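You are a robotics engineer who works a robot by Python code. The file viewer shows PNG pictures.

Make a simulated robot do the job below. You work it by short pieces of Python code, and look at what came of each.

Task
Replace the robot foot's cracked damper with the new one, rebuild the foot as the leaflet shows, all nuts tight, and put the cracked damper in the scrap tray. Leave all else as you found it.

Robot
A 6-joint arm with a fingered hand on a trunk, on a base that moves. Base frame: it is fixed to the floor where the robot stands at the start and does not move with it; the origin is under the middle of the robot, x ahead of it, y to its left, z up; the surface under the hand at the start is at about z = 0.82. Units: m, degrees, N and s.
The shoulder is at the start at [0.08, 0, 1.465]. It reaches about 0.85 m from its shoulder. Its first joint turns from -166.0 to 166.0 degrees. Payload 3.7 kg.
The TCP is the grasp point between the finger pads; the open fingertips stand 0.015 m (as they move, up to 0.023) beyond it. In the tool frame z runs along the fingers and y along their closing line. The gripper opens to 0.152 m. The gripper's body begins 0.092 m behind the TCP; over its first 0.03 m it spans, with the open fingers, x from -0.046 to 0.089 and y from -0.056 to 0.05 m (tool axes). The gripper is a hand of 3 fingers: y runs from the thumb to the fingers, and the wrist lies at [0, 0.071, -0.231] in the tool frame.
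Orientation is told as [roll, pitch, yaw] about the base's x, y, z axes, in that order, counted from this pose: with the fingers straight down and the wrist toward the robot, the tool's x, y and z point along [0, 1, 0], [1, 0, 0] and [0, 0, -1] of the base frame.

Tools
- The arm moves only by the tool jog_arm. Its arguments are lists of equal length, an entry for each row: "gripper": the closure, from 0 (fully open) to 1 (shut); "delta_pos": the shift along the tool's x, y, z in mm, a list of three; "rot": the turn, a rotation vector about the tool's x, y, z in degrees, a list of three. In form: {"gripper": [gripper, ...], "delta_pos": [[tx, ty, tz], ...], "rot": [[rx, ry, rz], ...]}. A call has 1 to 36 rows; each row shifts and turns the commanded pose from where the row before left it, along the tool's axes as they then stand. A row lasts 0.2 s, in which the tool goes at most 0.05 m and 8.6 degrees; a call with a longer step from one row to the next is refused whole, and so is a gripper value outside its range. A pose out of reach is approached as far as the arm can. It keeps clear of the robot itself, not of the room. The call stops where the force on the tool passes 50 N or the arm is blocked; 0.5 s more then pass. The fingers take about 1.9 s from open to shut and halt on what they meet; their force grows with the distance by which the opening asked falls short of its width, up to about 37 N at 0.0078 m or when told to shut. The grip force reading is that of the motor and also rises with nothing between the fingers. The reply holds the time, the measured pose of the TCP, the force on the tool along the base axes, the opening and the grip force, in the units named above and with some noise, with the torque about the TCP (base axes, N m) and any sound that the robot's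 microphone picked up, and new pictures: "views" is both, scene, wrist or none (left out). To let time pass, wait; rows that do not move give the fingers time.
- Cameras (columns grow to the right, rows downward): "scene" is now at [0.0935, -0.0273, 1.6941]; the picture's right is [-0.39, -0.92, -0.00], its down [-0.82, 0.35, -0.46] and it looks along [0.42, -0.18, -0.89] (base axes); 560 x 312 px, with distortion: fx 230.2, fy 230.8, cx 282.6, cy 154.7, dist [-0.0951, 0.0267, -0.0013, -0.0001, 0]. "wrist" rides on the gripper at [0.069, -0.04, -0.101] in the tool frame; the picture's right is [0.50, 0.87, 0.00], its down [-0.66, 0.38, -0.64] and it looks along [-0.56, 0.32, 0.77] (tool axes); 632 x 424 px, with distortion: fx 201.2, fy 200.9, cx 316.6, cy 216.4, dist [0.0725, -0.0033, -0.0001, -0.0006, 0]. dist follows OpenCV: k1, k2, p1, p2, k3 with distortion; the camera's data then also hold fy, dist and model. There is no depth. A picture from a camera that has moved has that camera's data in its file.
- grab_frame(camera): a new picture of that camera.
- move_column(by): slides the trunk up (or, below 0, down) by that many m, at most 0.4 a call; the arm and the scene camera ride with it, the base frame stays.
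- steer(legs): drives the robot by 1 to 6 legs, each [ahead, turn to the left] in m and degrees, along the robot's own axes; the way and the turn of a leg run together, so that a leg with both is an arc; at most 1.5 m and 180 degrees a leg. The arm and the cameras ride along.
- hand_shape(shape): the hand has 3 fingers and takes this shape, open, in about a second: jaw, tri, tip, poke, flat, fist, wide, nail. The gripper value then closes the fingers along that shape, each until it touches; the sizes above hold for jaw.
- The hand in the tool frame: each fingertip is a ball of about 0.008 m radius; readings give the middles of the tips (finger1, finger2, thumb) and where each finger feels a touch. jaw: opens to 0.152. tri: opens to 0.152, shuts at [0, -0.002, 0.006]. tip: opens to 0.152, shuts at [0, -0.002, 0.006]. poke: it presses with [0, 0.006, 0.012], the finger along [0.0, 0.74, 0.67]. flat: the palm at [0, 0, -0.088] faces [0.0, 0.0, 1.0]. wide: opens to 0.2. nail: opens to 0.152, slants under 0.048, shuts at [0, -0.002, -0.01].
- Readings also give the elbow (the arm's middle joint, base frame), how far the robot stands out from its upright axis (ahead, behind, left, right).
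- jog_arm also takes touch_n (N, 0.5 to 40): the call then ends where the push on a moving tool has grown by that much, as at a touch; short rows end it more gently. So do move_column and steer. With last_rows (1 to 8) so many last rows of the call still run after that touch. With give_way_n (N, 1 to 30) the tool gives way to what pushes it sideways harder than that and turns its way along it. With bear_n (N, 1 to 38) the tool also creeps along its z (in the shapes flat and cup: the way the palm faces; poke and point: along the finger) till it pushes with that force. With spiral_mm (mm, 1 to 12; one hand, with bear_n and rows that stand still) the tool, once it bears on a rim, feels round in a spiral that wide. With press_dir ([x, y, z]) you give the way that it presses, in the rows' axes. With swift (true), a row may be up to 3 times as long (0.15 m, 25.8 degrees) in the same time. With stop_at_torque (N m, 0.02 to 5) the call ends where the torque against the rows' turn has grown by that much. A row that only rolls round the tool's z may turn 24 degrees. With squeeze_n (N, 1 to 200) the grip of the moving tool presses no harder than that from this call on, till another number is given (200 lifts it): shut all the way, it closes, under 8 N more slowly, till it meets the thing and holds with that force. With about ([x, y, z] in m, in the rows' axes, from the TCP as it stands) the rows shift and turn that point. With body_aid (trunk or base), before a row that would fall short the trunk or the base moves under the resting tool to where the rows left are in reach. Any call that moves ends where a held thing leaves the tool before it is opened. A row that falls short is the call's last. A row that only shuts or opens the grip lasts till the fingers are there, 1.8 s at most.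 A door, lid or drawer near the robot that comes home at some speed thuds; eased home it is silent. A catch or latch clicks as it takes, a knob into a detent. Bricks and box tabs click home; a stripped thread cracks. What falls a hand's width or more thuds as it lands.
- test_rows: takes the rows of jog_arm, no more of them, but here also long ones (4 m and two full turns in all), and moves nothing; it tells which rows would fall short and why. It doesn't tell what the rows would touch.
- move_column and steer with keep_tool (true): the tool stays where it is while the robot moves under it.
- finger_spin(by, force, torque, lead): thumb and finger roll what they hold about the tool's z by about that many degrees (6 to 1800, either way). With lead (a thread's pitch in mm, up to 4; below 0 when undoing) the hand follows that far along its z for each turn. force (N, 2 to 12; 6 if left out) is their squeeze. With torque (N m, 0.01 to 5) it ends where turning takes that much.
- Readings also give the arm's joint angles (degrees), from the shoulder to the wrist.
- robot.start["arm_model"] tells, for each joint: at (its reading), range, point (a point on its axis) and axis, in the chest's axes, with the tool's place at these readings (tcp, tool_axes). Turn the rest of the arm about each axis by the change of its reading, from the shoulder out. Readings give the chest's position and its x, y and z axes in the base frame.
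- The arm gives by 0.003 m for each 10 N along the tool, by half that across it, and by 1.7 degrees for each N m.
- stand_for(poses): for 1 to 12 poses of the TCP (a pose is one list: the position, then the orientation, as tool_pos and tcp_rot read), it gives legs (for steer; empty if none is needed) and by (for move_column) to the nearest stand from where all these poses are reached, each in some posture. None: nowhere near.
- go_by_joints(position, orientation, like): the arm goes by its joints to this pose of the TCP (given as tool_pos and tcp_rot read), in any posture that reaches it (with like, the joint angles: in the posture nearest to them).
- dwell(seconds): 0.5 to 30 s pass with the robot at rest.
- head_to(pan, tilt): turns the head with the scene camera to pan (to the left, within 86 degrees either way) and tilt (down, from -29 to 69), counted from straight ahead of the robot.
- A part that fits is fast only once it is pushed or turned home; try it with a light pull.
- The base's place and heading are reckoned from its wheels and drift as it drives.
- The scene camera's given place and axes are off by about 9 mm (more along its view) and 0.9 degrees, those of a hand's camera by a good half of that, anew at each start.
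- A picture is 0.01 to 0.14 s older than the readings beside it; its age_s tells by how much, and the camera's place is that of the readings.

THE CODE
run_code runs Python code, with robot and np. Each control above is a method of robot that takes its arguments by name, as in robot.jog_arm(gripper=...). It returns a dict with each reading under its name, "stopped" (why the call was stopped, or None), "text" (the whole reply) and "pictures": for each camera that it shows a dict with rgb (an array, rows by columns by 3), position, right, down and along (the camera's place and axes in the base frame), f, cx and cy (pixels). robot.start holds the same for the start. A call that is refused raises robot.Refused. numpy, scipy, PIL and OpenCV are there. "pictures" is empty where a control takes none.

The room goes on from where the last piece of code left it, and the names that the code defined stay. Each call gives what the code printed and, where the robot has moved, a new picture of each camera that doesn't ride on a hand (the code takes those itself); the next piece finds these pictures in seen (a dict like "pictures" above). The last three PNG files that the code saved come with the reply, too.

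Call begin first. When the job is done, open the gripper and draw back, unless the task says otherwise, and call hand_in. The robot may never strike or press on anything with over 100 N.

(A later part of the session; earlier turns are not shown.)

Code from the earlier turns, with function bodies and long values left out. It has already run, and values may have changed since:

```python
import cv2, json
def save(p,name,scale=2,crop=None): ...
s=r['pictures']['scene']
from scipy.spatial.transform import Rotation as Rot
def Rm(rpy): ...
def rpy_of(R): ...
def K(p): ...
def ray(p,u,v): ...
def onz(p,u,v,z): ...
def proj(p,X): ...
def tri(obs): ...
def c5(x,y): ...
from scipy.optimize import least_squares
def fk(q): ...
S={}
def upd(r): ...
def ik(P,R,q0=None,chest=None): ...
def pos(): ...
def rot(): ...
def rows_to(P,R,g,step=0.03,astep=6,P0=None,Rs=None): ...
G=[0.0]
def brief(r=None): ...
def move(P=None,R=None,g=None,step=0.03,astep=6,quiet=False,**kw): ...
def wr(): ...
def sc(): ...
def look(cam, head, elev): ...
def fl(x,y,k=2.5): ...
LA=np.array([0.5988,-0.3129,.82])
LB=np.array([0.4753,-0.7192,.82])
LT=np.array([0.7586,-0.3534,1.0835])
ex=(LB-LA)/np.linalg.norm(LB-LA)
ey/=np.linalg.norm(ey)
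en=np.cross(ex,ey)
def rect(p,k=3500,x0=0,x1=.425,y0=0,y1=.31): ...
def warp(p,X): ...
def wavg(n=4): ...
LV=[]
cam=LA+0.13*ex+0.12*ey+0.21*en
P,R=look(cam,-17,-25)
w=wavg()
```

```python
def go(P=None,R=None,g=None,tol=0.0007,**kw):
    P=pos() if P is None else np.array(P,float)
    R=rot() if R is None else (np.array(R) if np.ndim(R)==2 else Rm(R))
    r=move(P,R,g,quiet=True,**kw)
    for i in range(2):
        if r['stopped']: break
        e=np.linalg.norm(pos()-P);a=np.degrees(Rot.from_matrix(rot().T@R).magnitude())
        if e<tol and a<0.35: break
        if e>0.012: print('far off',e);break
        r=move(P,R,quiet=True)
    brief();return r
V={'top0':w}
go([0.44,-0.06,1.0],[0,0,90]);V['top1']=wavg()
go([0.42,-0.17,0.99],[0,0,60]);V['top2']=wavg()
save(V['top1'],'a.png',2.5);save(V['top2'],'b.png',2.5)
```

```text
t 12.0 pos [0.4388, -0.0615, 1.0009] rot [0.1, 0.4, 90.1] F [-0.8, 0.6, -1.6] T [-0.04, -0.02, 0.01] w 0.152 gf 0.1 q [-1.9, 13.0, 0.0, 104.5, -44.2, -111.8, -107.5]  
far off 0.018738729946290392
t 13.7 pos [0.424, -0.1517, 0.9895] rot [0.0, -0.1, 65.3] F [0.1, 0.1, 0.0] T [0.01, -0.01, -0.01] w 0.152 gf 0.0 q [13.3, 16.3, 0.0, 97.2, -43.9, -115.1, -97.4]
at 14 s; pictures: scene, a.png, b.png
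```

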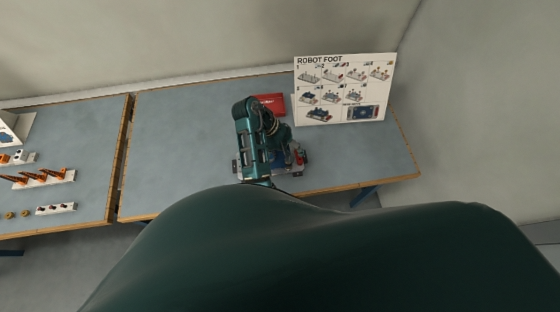

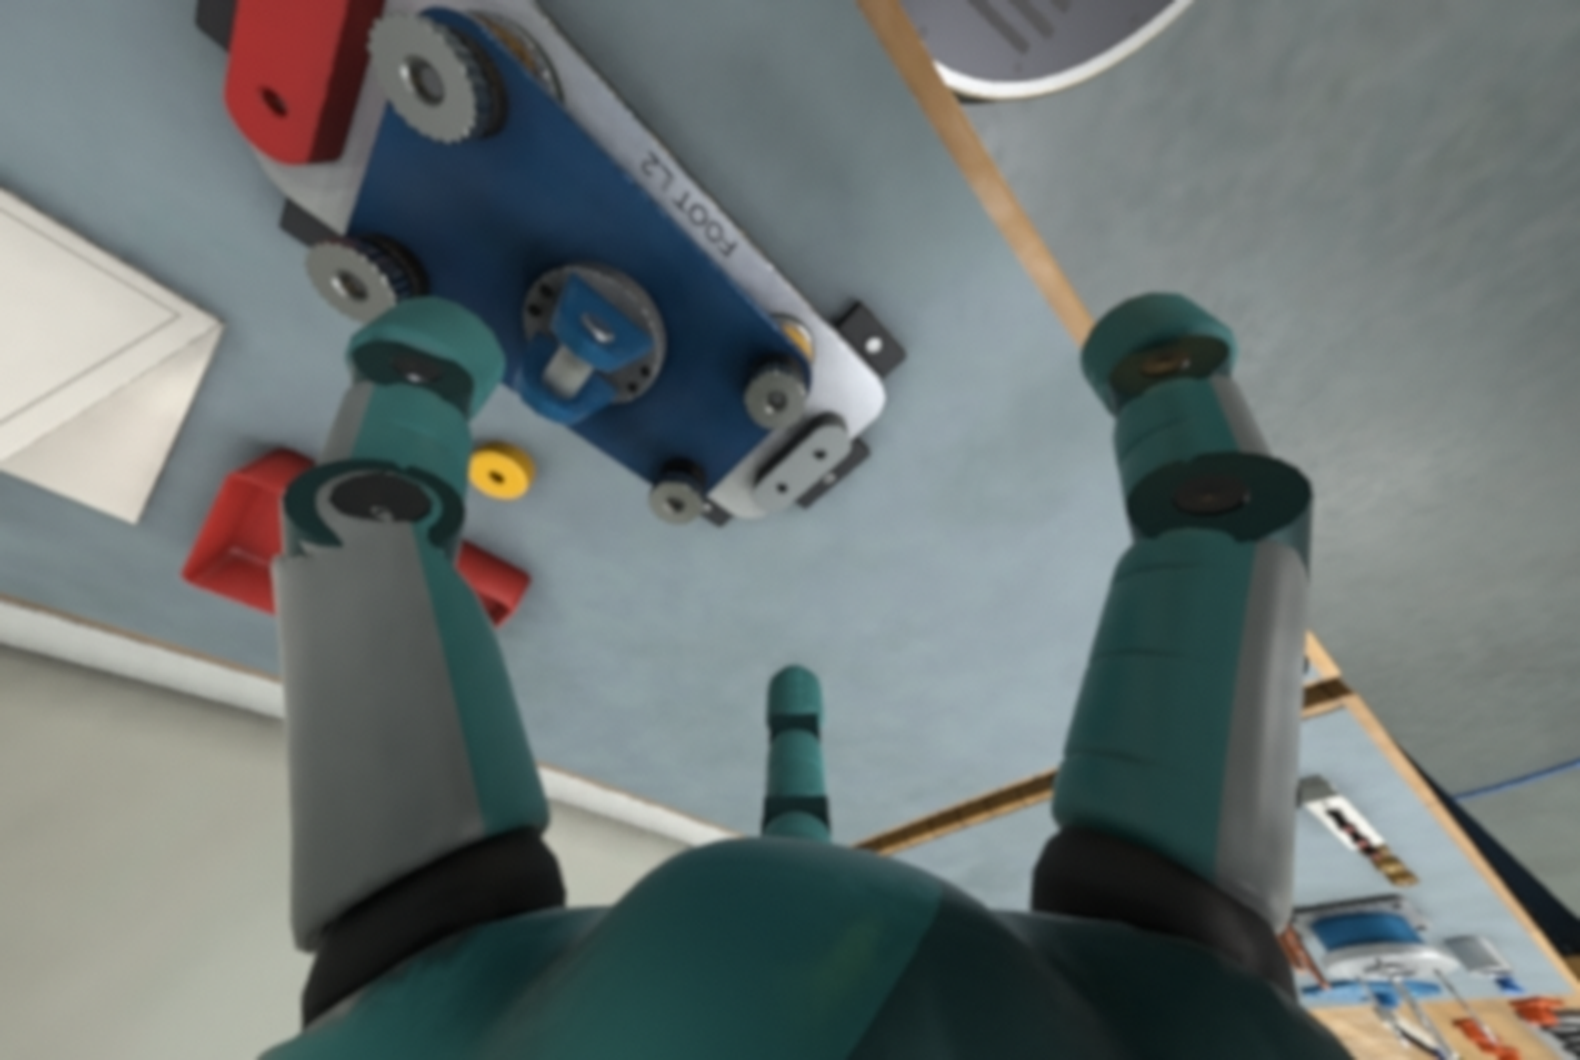

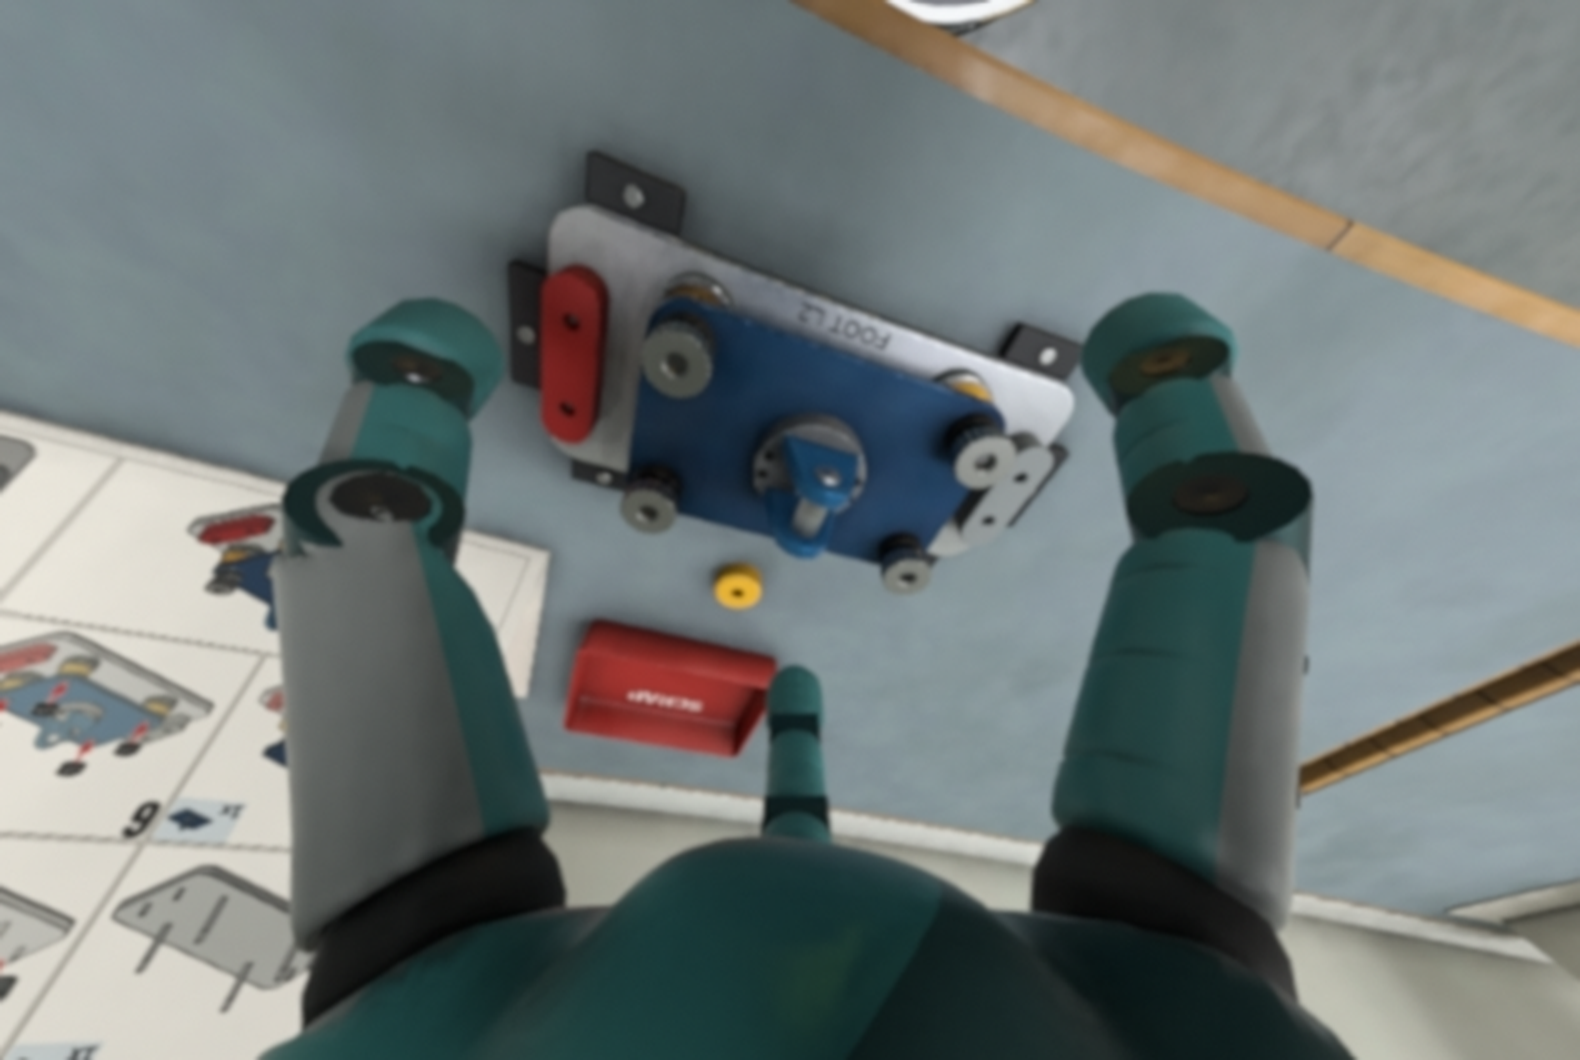

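```python
def u25(x,y,k=2.5): return x/k-.5,y/k-.5
ob=dict(NR=[(734,95),(422,78),(675,363)],FR=[(617,283),(347,284),(648,511)],NL=[(967,379),(774,400),(985,462)],FL=[(846,482),(675,502),(907,577)],new=[(650,463),(497,477),(737,592)],clampNL=[(1029,328),(873,344),(1047,356)],redhole=[(548,121),(273,101),(568,409)],pin=[(843,318),(597,326),(829,478)])
PT={}
for k,v in ob.items():
    X,e=tri([(V['top%d'%i],*u25(*v[i])) for i in range(3)]);PT[k]=X;print(k,X,e)
for a,b in [('NR','NL'),('FR','FL'),('NR','FR'),('NL','FL')]:
    d=PT[b]-PT[a];print(a,b,np.linalg.norm(d),np.degrees(np.arctan2(d[1],d[0])))
def topview(p,c,z,half=0.03,k=10000,ang=0):
    t=np.arange(-half,half,1/k)+.5/k
    a,b=np.meshgrid(t,t)  # a right = -y, b down = -x
    ca,sa=np.cos(np.radians(ang)),np.sin(np.radians(ang))
    X=np.stack([c[0]+(-b*ca+a*sa),c[1]+(-b*sa-a*ca),np.full_like(a,z)],-1)
    return warp(p,X)
save(np.hstack([topview(V['top%d'%i],PT['NR'],PT['NR'][2],0.025) for i in range(3)]),'a.png',1)
```

```text
NR [ 0.4224 -0.1968  0.8915] [array([-0.9, -0. ]), array([-1.1, -1.4]), array([1.3, 0. ])]
FR [ 0.4964 -0.2145  0.8925] [array([-0.7, -0.1]), array([-0.1, -1. ]), array([0.8, 0.4])]
NL [ 0.4556 -0.0604  0.8908] [array([-0.4,  0.3]), array([-0.3, -0.5]), array([ 0.6, -0.1])]
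FL [ 0.5316 -0.0773  0.8888] [array([-0.3, -0.1]), array([-0.3,  0.1]), array([ 0.5, -0.2])]
new [ 0.615  -0.1736  0.8282] [array([-0.6,  0.1]), array([-0.4, -0.6]), array([0.9, 0. ])]
clampNL [ 0.4288 -0.0174  0.825 ] [array([-0.7, -0.1]), array([-0.3, -0.3]), array([ 1.2, -0.1])]
redhole [ 0.4695 -0.2611  0.8463] [array([-0.6, -0.1]), array([-1. , -0.8]), array([ 0.9, -0.1])]
pin [ 0.4567 -0.1318  0.9112] [array([-0.7, -0.9]), array([-0.8,  0.6]), array([ 1.3, -0.4])]
NR NL 0.14039086151705768 76.31575863869
FR FL 0.14172599208807024 75.63109609064396
NR FR 0.07611094051419545 -13.487699388315281
NL FL 0.07783614083889126 -12.550339810245337
at 14 s; pictures: a.png
```

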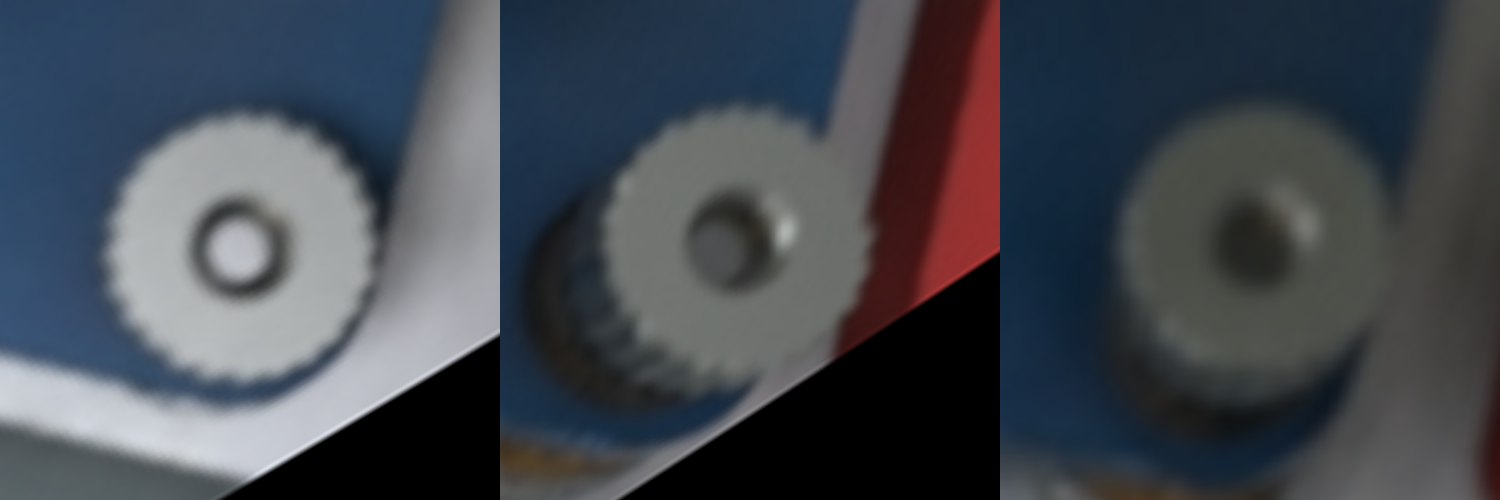

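```python
print(S['stands out'],S['chest position'])
for h in [1.465,1.40,1.35,1.30,1.25]:
    ch=[-0.0005,0.0004,h];print('h',h)
    for name,P in dict(NR=[.42,-.197,.88],NRup=[.42,-.197,.97],FL=[.53,-.077,.88],new=[.615,-.174,.826],newup=[.615,-.174,.95]).items():
        ok=[y for y in range(30,170,10) if ik(P,Rm([0,0,y]),[10,20,0,70,-30,-80,-100],ch)[1]<.5]
        print('  ',name,(ok[0],ok[-1]) if ok else None)
for cam,h,e in [([0.30,-0.16,0.95],-14,-15),([0.31,-0.16,0.96],-14,-10),([0.31,-0.16,0.98],-14,-20)]:
    P,R=look(cam,h,e);print(P,rpy_of(R),ik(P,R),[P+R@np.array(t) for t in S['fingertips']])
```

```text
[0.517, 0.268, 0.304, 0.304] [-0.0, 0.0023, 1.4656]
h 1.465
   NR (30, 140)
   NRup (60, 140)
   FL (60, 160)
   new None
   newup (100, 150)
h 1.4
   NR (50, 140)
   NRup (70, 140)
   FL (40, 160)
   new (140, 150)
   newup (80, 150)
h 1.35
   NR (60, 140)
   NRup (90, 140)
   FL (70, 160)
   new (110, 150)
   newup (60, 150)
h 1.3
   NR (80, 140)
   NRup (110, 130)
   FL (80, 160)
   new (90, 150)
   newup (50, 150)
h 1.25
   NR (90, 130)
   NRup None
   FL (100, 160)
   new (70, 150)
   newup (40, 150)
[ 0.4196 -0.1897  0.913 ] [-31.2075 -16.6575  50.6699] (array([ 23. ,  -3.8,   0. , 101.3, -31.9, -81.2, -57.8]), 0.0) [array([ 0.407 , -0.1106,  0.8838]), array([ 0.4902, -0.2082,  0.9563]), array([ 0.3716, -0.2521,  0.884 ])]
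[ 0.4323 -0.1904  0.9338] [-35.9793 -18.7405  52.1216] (array([ 22.6,  -4.7,   0. , 104.6, -31.5, -79.3, -56.1]), 0.0) [array([ 0.4223, -0.1119,  0.9021]), array([ 0.4989, -0.2079,  0.9834]), array([ 0.3869, -0.2534,  0.9022])]
[ 0.426  -0.1888  0.9324] [-26.541  -14.4678  49.4171] (array([ 21.8,   0.4,   0. , 102.7, -32.5, -90.7, -62.6]), 0.0) [array([ 0.4111, -0.1091,  0.906 ]), array([ 0.5   , -0.2081,  0.9692]), array([ 0.3757, -0.2506,  0.9062])]
at 14 s; pictures: none, as the robot has not moved
```

```python
P,R=look([0.29,-0.12,0.99],-14,-18);print(P,rpy_of(R),ik(P,R),[P+R@np.array(t) for t in S['fingertips']])
go(P+[0,0,0.03],R);go(P,R)
V['side0']=wavg(6)
save(V['side0']['rgb'][::-1,::-1],'a.png',5,(170,190,470,390))
```

```text
[ 0.4076 -0.1492  0.9466] [-28.3957 -15.3554  49.8944] (array([ 15.4,  -5.7,   0. , 111.6, -33.7, -94.8, -57.9]), 0.0) [array([ 0.3935, -0.0697,  0.9191]), array([ 0.4803, -0.1682,  0.986 ]), array([ 0.3581, -0.2113,  0.9193])]
t 16.5 pos [0.4089, -0.1485, 0.9762] rot [-28.4, -15.3, 50.0] F [-0.5, -0.4, -0.4] T [0.04, 0.0, 0.05] w 0.152 gf 0.1 q [14.6, -4.6, 0.0, 117.4, -34.5, -101.0, -61.3]  
t 18.0 pos [0.4074, -0.1501, 0.947] rot [-28.4, -15.3, 50.0] F [0.0, -1.0, 0.1] T [0.01, 0.02, -0.01] w 0.152 gf 0.1 q [15.1, -5.7, 0.0, 111.6, -33.9, -95.0, -57.6]
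at 18 s; pictures: scene, a.png
```

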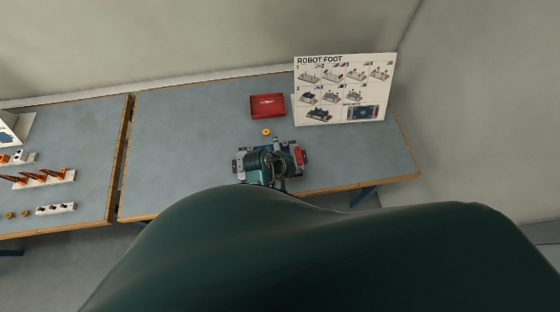

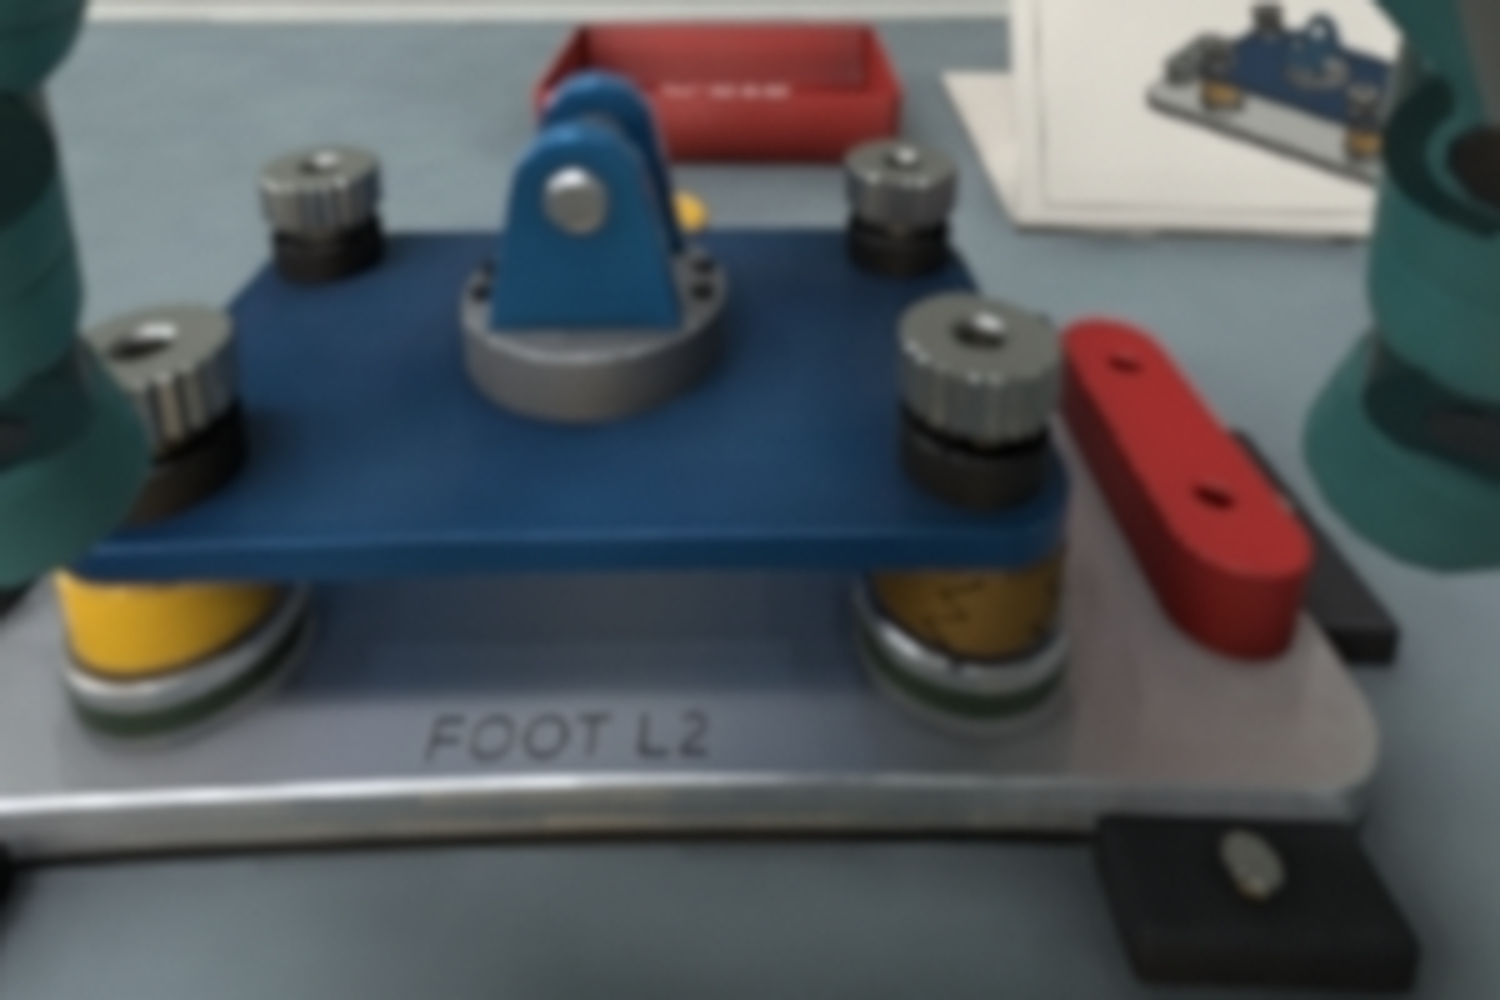

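```python
go(pos()+[0,0,0.04])
go([0.46,-0.10,1.0],[0,0,120])
r=upd(robot.move_column(by=-0.10,keep_tool=True));print(r['text'])
def grip(g,n=1,**kw):
    G[0]=g
    return upd(robot.jog_arm(gripper=[g]*n,delta_pos=[[0,0,0]]*n,rot=[[0,0,0]]*n,**kw))
ims=[]
for sh in ['tip','nail']:
    r=upd(robot.hand_shape(shape=sh));print(sh,S['width'],S['fingertips'])
    for g in [0.5,0.65,0.72,0.82,0.9]:
        grip(g);print(g,S['width'],S['fingertips'])
        if g==0.82: ims.append(wr()['rgb'])
save(np.hstack(ims),'a.png',1.4)
print(r['text'])
```

```text
t 19.9 pos [0.4077, -0.1515, 0.9881] rot [-28.9, -15.5, 50.0] F [1.4, 0.6, -0.1] T [-0.04, 0.01, 0.03] w 0.152 gf 0.1 q [15.0, -4.4, 0.0, 119.3, -34.7, -102.1, -62.4]  
t 24.3 pos [0.4607, -0.1003, 0.9994] rot [0.0, 0.0, 119.9] F [0.0, -0.1, 0.2] T [0.0, -0.01, 0.02] w 0.152 gf 0.1 q [6.3, 10.9, 0.0, 107.5, -31.3, -91.6, -134.7]  
time_s: 26.4
tool_pos: [0.4597, -0.1007, 1.0022]
tcp_rot: [-0.1, 0.1, 119.9]
force: [-0.7, -0.4, -0.4]
ft_torque: [0.02, 0.02, -0.03]
width: 0.152
grasp_force: 0.0
shape: jaw
fingertips: [[0.0736, 0.0426, 0.0059], [-0.0737, 0.0416, 0.0063], [0.0006, -0.0837, 0.0057]]
joint angles: [6.3, 19.8, 0.0, 119.4, -33.3, -109.1, -145.9]
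elbow: [0.229, -0.0188, 1.0541]
trunk travel left (down, up): [-0.726, 0.114]
robot x, y, heading: [0.0001, 0.0006, 0.2]
stands out: [0.515, 0.268, 0.304, 0.304]
chest position: [-0.0002, -0.0004, 1.3648]
chest axes: [[1.0, 0.0, -0.0001], [0.0, 1.0, 0.0], [0.0001, 0.0, 1.0]]
head pan, tilt: [-23.0, 62.9]
tip 0.152 [[0.0736, 0.0426, 0.0059], [-0.0737, 0.0416, 0.0063], [0.0006, -0.0837, 0.0057]]
0.5 0.075 [[0.0392, 0.0235, 0.0057], [-0.0389, 0.0233, 0.0053], [-0.0001, -0.0466, 0.0057]]
0.65 0.0526 [[0.0287, 0.017, 0.006], [-0.0297, 0.0167, 0.0059], [0.0002, -0.035, 0.0056]]
0.72 0.0423 [[0.0242, 0.0137, 0.0065], [-0.0238, 0.0141, 0.006], [0.0003, -0.0298, 0.0061]]
0.82 0.0269 [[0.0141, 0.0079, 0.0041], [-0.0151, 0.0087, 0.0038], [0.0, -0.0191, 0.0054]]
0.9 0.0147 [[0.013, 0.0068, 0.0065], [-0.0128, 0.0072, 0.0066], [0.0, -0.0152, 0.0055]]
nail 0.1422 [[0.0717, 0.0407, 0.0067], [-0.0722, 0.0411, 0.0055], [0.0001, -0.084, 0.0074]]
0.5 0.0748 [[0.0395, 0.0231, 0.0064], [-0.0387, 0.0232, 0.0063], [-0.0004, -0.0456, 0.0058]]
0.65 0.0529 [[0.0298, 0.0172, -0.006], [-0.0294, 0.0174, -0.0057], [-0.0009, -0.0348, -0.0055]]
0.72 0.0457 [[0.0242, 0.0139, -0.01], [-0.0253, 0.0137, -0.0098], [0.0001, -0.0301, -0.0099]]
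0.82 0.0243 [[0.0152, 0.0081, -0.0118], [-0.0153, 0.0083, -0.0115], [0.0001, -0.0208, -0.0105]]
0.9 0.015 [[0.0121, 0.0069, -0.0119], [-0.0114, 0.007, -0.011], [0.0006, -0.0152, -0.0115]]
time_s: 34.8
tool_pos: [0.4596, -0.1001, 1.0]
tcp_rot: [0.0, 0.0, 119.9]
force: [-0.5, 0.1, 0.1]
ft_torque: [0.01, 0.01, 0.03]
width: 0.1422
grasp_force: 0.1
shape: nail
fingertips: [[0.0717, 0.0407, 0.0067], [-0.0722, 0.0411, 0.0055], [0.0001, -0.084, 0.0074]]
joint angles: [6.4, 19.7, 0.0, 119.4, -33.3, -109.1, -145.9]
elbow: [0.229, -0.0188, 1.0541]
trunk travel left (down, up): [-0.726, 0.114]
robot x, y, heading: [0.0001, 0.0006, 0.2]
stands out: [0.514, 0.268, 0.304, 0.304]
chest position: [-0.0003, -0.0004, 1.3649]
chest axes: [[1.0, 0.0, 0.0], [0.0, 1.0, 0.0], [0.0, 0.0, 1.0]]
head pan, tilt: [-23.0, 62.9]
at 42 s; pictures: scene, a.png
```

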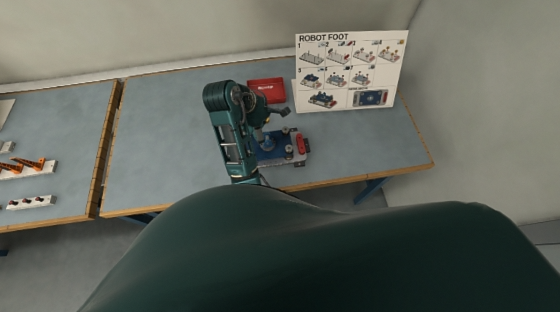

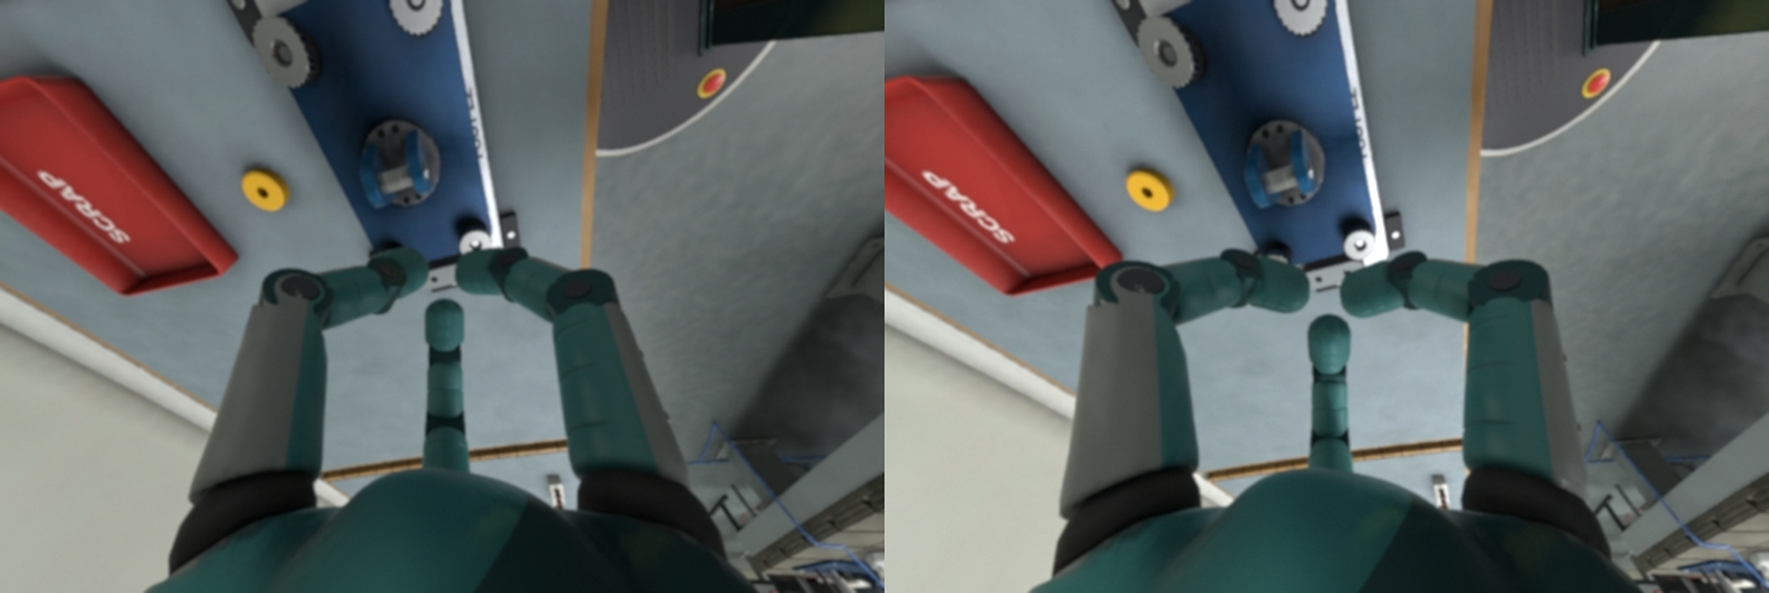

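```python
upd(robot.hand_shape(shape='tip'));G[0]=0.0
def still(n=3):
    return upd(robot.jog_arm(gripper=[G[0]]*n,delta_pos=[[0,0,0]]*n,rot=[[0,0,0]]*n))
def snap(n=4):
    ps=[wr() for i in range(n)];p=dict(ps[-1]);p['rgb']=np.mean([q['rgb'] for q in ps],0).round().astype(np.uint8)
    for k in ['position','right','down','along']: p[k]=np.mean([q[k] for q in ps],0)
    p['tp']=pos();p['tR']=rot()
    return p
CAL=[]
for P,yaw in [([.47,-.17,.97],140),([.50,-.10,.97],150),([.53,-.17,.96],130),([.55,-.14,.98],100),([.53,-.20,.96],75),([.50,-.10,.96],90),([.45,-.20,.96],100),([.46,-.07,.96],115)]:
    q,e=ik(P,Rm([0,0,yaw]))
    if e>0.5: print('skip',P,yaw,q,e);continue
    go(P,[0,0,yaw]);still();CAL.append(snap())
names=['NR','FR','NL','FL','new','clampNL','redhole']
tiles=[]
for p in CAL:
    tiles.append(np.vstack([topview(p,PT[k],PT[k][2] if k not in('NR','FR','NL','FL') else 0.891,0.02,4500) for k in names]))
save(np.hstack(tiles),'a.png',1)
```

```text
t 45.7 pos [0.4693, -0.17, 0.9691] rot [0.1, 0.4, 140.2] F [0.2, 0.3, 0.0] T [-0.01, -0.02, -0.01] w 0.1507 gf 0.0 q [20.3, 17.9, 0.0, 113.7, -12.5, -92.9, -165.5]  
t 48.5 pos [0.5008, -0.0999, 0.971] rot [-0.1, -0.2, 150.3] F [-0.1, 0.1, -0.5] T [0.02, 0.03, -0.01] w 0.1507 gf 0.0 q [10.4, 19.3, 0.0, 111.8, -12.1, -92.8, -165.5]  
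t 51.4 pos [0.5313, -0.1697, 0.9607] rot [-0.3, 0.2, 130.0] F [-0.4, -0.2, 0.2] T [-0.01, -0.03, 0.02] w 0.1507 gf 0.0 q [15.9, 26.4, 0.0, 97.3, -21.0, -88.6, -152.0]  
t 55.1 pos [0.5497, -0.1386, 0.9802] rot [-0.3, 0.3, 100.5] F [-0.3, 0.0, -0.1] T [0.02, 0.04, 0.0] w 0.1507 gf 0.1 q [8.6, 34.1, 0.0, 87.6, -38.8, -102.7, -124.3]  
t 58.3 pos [0.5284, -0.2003, 0.9594] rot [-0.2, 0.1, 75.0] F [-0.6, 0.7, -0.3] T [0.03, 0.0, 0.0] w 0.1507 gf 0.1 q [15.8, 36.8, 0.0, 77.7, -42.5, -108.0, -106.7]  
t 61.7 pos [0.5002, -0.099, 0.9599] rot [0.2, 0.3, 90.2] F [0.4, -1.2, 1.5] T [-0.02, -0.01, 0.01] w 0.1507 gf 0.0 q [3.7, 26.6, 0.0, 96.7, -44.4, -112.6, -115.8]  
t 64.7 pos [0.451, -0.2, 0.9599] rot [0.6, 0.3, 100.1] F [0.9, -0.1, -0.1] T [0.01, 0.01, 0.02] w 0.1507 gf 0.1 q [19.8, 20.8, 0.0, 106.6, -35.1, -102.3, -135.6]  
t 68.3 pos [0.4592, -0.0684, 0.9591] rot [-0.3, 0.2, 115.2] F [-0.5, 0.7, -1.3] T [0.03, -0.02, -0.04] w 0.1507 gf 0.0 q [0.8, 15.7, 0.0, 114.7, -36.8, -106.1, -134.1]
at 69 s; pictures: scene, a.png
```

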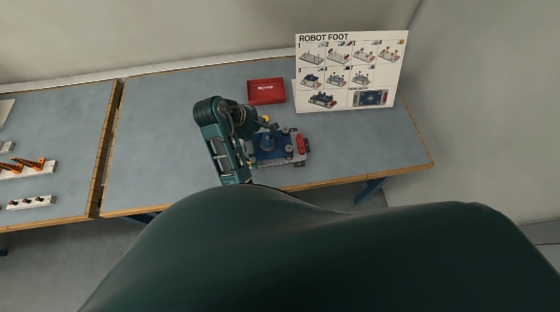

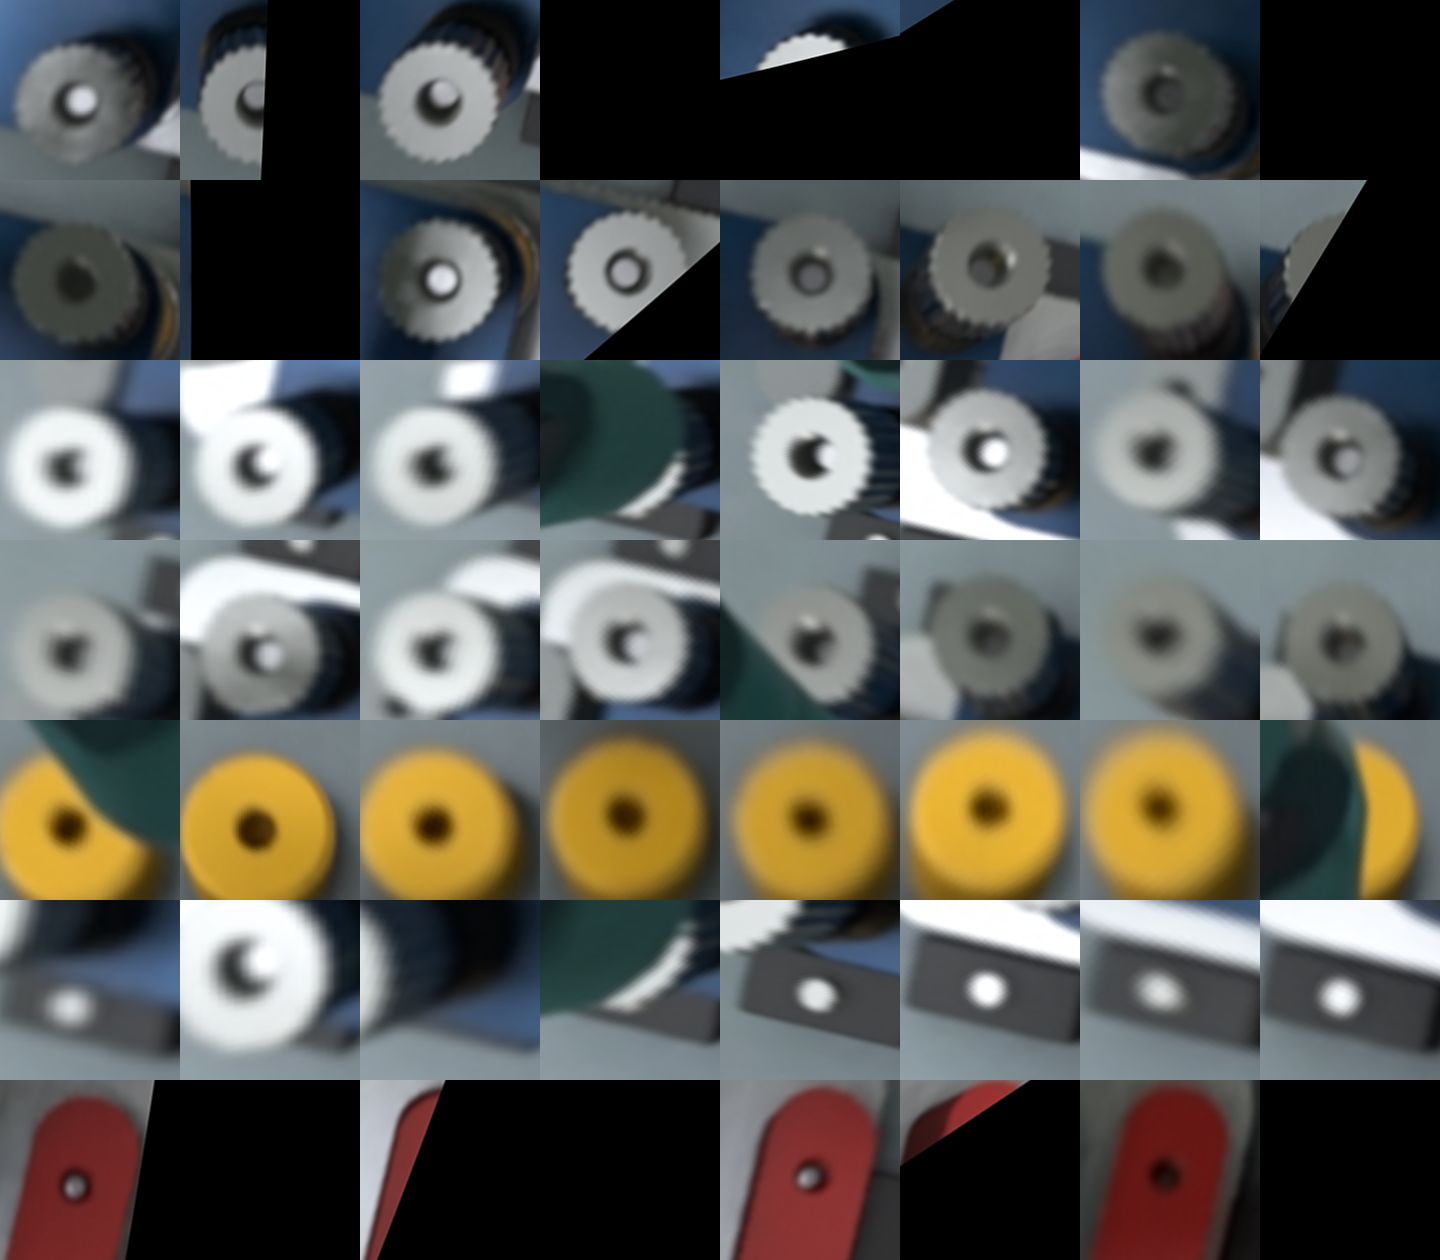

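```python
man={'NR':{0:(77,102),2:(438,102),6:(1164,93)},
'FR':{0:(75,283),2:(438,280),3:(627,272),4:(811,274),5:(990,266),6:(1163,268)},
'NL':{0:(69,468),1:(255,467),2:(435,465),4:(811,456),5:(987,450),6:(1156,451),7:(1341,455)},
'FL':{0:(73,652),1:(262,653),2:(437,652),3:(630,643),4:(813,644),5:(990,635),6:(1160,636),7:(1343,640)},
'new':{0:(68,828),1:(256,831),2:(434,826),3:(626,816),4:(810,819),5:(989,808),6:(1159,808)},
'clampNL':{0:(70,1007),4:(817,995),5:(987,990),6:(1160,992),7:(1340,997)},
'redhole':{0:(76,1187),4:(812,1178),6:(1165,1175)}}
VIEWS=CAL+[V['top0'],V['top1'],V['top2'],V['side0']]
OBS=[]
for j,k in enumerate(names):
    z=PT[k][2] if j>3 else 0.891
    for i,(x,y) in man[k].items():
        a=(x-180*i-90)/4500;b=(y-180*j-90)/4500
        OBS.append((i,k,proj(CAL[i],[PT[k][0]-b,PT[k][1]-a,z])[0]))
    for i in range(3): OBS.append((8+i,k,np.array(u25(*ob[k][i]))))
def fs(x,y): return np.array([631-(170+x/5-.5),423-(190+y/5-.5)])
for k,xy in dict(NR=(980,332),FR=(900,158),FL=(320,163),NL=(143,342),redhole=(1125,363)).items(): OBS.append((11,k,fs(*xy)))
def corr(p,c,d=None):
    q=dict(p);C=np.stack([p['right'],p['down'],p['along']],1)
    q['position']=np.array(p['position'])+C@c[:3]
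    C=C@Rot.from_rotvec(c[3:6]).as_matrix()
    if d is not None:
        q['position']=q['position']+d[:3];C=Rot.from_rotvec(d[3:]).as_matrix()@C
    q['right'],q['down'],q['along']=C.T
    return q
def BA(VIEWS,OBS,names,init):
    nv=len(VIEWS)
    def f(x):
        c=x[:6];X=x[6:6+3*len(names)].reshape(-1,3);D=x[6+3*len(names):].reshape(-1,6)
        Q=[corr(VIEWS[i],c,D[i]) for i in range(nv)]
        r=[(proj(Q[i],X[names.index(k)])[0]-uv)/0.35 for i,k,uv in OBS]
        return np.r_[np.ravel(r),c[:3]/.004,c[3:]/.008,(D[:,:3]/.0004).ravel(),(D[:,3:]/.0015).ravel()]
    x0=np.r_[np.zeros(6),np.ravel([init[k] for k in names]),np.zeros(6*nv)]
    o=least_squares(f,x0,x_scale=0.001)
    cov=np.linalg.inv(o.jac.T@o.jac);sd=np.sqrt(np.diag(cov))
    print('cam',o.x[:3]*1000,np.degrees(o.x[3:6]),'sd',sd[:3]*1000,np.degrees(sd[3:6]),'rms px',np.sqrt(np.mean(o.fun[:2*len(OBS)]**2))*.35,'cost',o.cost)
    X=o.x[6:6+3*len(names)].reshape(-1,3)
    for j,k in enumerate(names): print(k,X[j],sd[6+3*j:9+3*j]*1000)
    return o.x[:6],dict(zip(names,X))
CC,PB=BA(VIEWS,OBS,names,PT)
for a,b in [('NR','NL'),('FR','FL'),('NR','FR'),('NL','FL')]:
    d=PB[b]-PB[a];print(a,b,np.linalg.norm(d),np.degrees(np.arctan2(d[1],d[0])))
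```

```text
cam [ 0.3307  3.2486 -7.2615] [ 0.4403 -0.003   0.3793] sd [0.5651 0.954  1.008 ] [0.1138 0.1304 0.13  ] rms px 0.21178850123484305 cost 33.449744859734665
NR [ 0.4183 -0.1971  0.8999] [0.4123 0.4358 1.1625]
FR [ 0.492  -0.2151  0.9003] [0.4036 0.4385 1.1906]
NL [ 0.4517 -0.0617  0.9001] [0.3704 0.4274 1.1444]
FL [ 0.5252 -0.0797  0.8999] [0.4003 0.4398 1.1895]
new [ 0.6077 -0.1748  0.8377] [0.672  0.5279 1.3787]
clampNL [ 0.4249 -0.0187  0.8337] [0.4667 0.6463 1.3886]
redhole [ 0.4641 -0.2615  0.8542] [0.4837 0.5316 1.2316]
NR NL 0.13939848807670788 76.15938379027666
FR FL 0.13939104801556443 76.20766671708893
NR FR 0.07582927448042626 -13.745676297263087
NL FL 0.07571109524549333 -13.751433281040606
at 69 s; pictures: none, as the robot has not moved
```

```python
def cs(n=4): return corr(snap(n),CC)
def sideview(p,c,z0,z1,half=0.03,k=10000,off=0.0):
    d=np.array(c[:2])-np.array(p['position'][:2]);d/=np.linalg.norm(d);rt=np.array([d[1],-d[0]])
    a,z=np.meshgrid(np.arange(-half,half,1/k)+.5/k,np.arange(z1,z0,-1/k)-.5/k)
    X=np.stack([c[0]+a*rt[0]-off*d[0],c[1]+a*rt[1]-off*d[1],z],-1)
    im=warp(p,X).copy()
    for zz in np.arange(np.ceil(z0*200)/200,z1,0.005):
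        y=int((z1-zz)*k);cv2.line(im,(0,y),(25,y),(255,255,0),1);cv2.line(im,(int(half*k)-6,y),(int(half*k)+6,y),(255,255,0),1);cv2.putText(im,'%.0f'%(zz*1000),(28,y+4),0,0.45,(255,255,0),1)
    return im
p=corr(V['side0'],CC)
save(np.hstack([sideview(p,PB['NR'],0.81,0.915,off=o) for o in (0.0135,0.017,0.021)]),'a.png',1)
U=np.array([np.cos(np.radians(-13.8)),np.sin(np.radians(-13.8)),0]);W=np.array([-U[1],U[0],0])
CEN=np.mean([PB[k] for k in ['NR','FR','NL','FL']],0);print(CEN)
grip(0.78)
go([0.47,0.10,0.96],[0,0,120]);go([0.47,0.10,0.86],[0,0,120]);still()
p=cs();im=cv2.resize(p['rgb'],None,fx=4,fy=4,interpolation=cv2.INTER_CUBIC)
for t in S['fingertips']:
    X=pos()+rot()@np.array(t);uv=proj(p,X)[0];rr=p['f']*0.008/np.linalg.norm(X-p['position'])
    cv2.circle(im,tuple(((uv+.5)*4).astype(int).tolist()),int(rr*4),(255,0,0),1)
save(im[600:1200,900:1650],'b.png',1.5)
r=move(pos()+[0,0,-0.035],step=0.002,touch_n=2);print(r['text'])
```

```text
[ 0.4718 -0.1384  0.9   ]
t 74.7 pos [0.4697, 0.1004, 0.9598] rot [0.0, 0.0, 119.9] F [0.1, 0.0, 0.3] T [0.01, -0.01, 0.03] w 0.0331 gf 0.0 q [-24.4, 21.8, 0.0, 105.1, -44.5, -114.2, -119.0]  
t 77.2 pos [0.4703, 0.0989, 0.8614] rot [0.1, 0.0, 119.9] F [-0.2, -0.4, -0.9] T [0.0, 0.01, 0.0] w 0.033 gf 0.0 q [-24.4, 16.3, 0.0, 90.8, -40.4, -99.7, -105.3]  
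t 81.2 pos [0.4697, 0.0986, 0.8365] rot [-0.2, -0.1, 119.8] F [-0.8, 0.4, 0.4] T [0.04, 0.01, 0.0] w 0.0334 gf 0.0 q [-24.3, 15.5, 0.0, 86.7, -39.9, -95.6, -101.9] STOP stopped in row 14: the force on the tool changed by as much as was asked; the commanded pose now lies on the row's line, as far along as the tool got
time_s: 81.2
tool_pos: [0.4697, 0.0986, 0.8365]
tcp_rot: [-0.2, -0.1, 119.8]
force: [-0.8, 0.4, 0.4]
ft_torque: [0.04, 0.01, 0.0]
width: 0.0334
grasp_force: 0.0
shape: tip
fingertips: [[0.0219, 0.0126, 0.0069], [-0.0219, 0.012, 0.0058], [0.0004, -0.0242, 0.0067]]
touch: [[0.0223, 0.0106, 0.0161], -, -]
joint angles: [-24.3, 15.5, 0.0, 86.7, -39.9, -95.6, -101.9]
elbow: [0.1917, 0.0536, 1.0497]
joints allow a turn about the tool's z of: [30.0, -60.0]
trunk travel left (down, up): [-0.726, 0.114]
robot x, y, heading: [0.0001, 0.0006, 0.2]
stands out: [0.519, 0.268, 0.304, 0.304]
chest position: [-0.0002, -0.0007, 1.3662]
chest axes: [[1.0, 0.0, 0.0001], [0.0, 1.0, 0.0], [-0.0001, 0.0, 1.0]]
head pan, tilt: [-23.0, 62.9]
stopped in row 14: the force on the tool changed by as much as was asked; the commanded pose now lies on the row's line, as far along as the tool got
at 81 s; pictures: scene, a.png, b.png
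```

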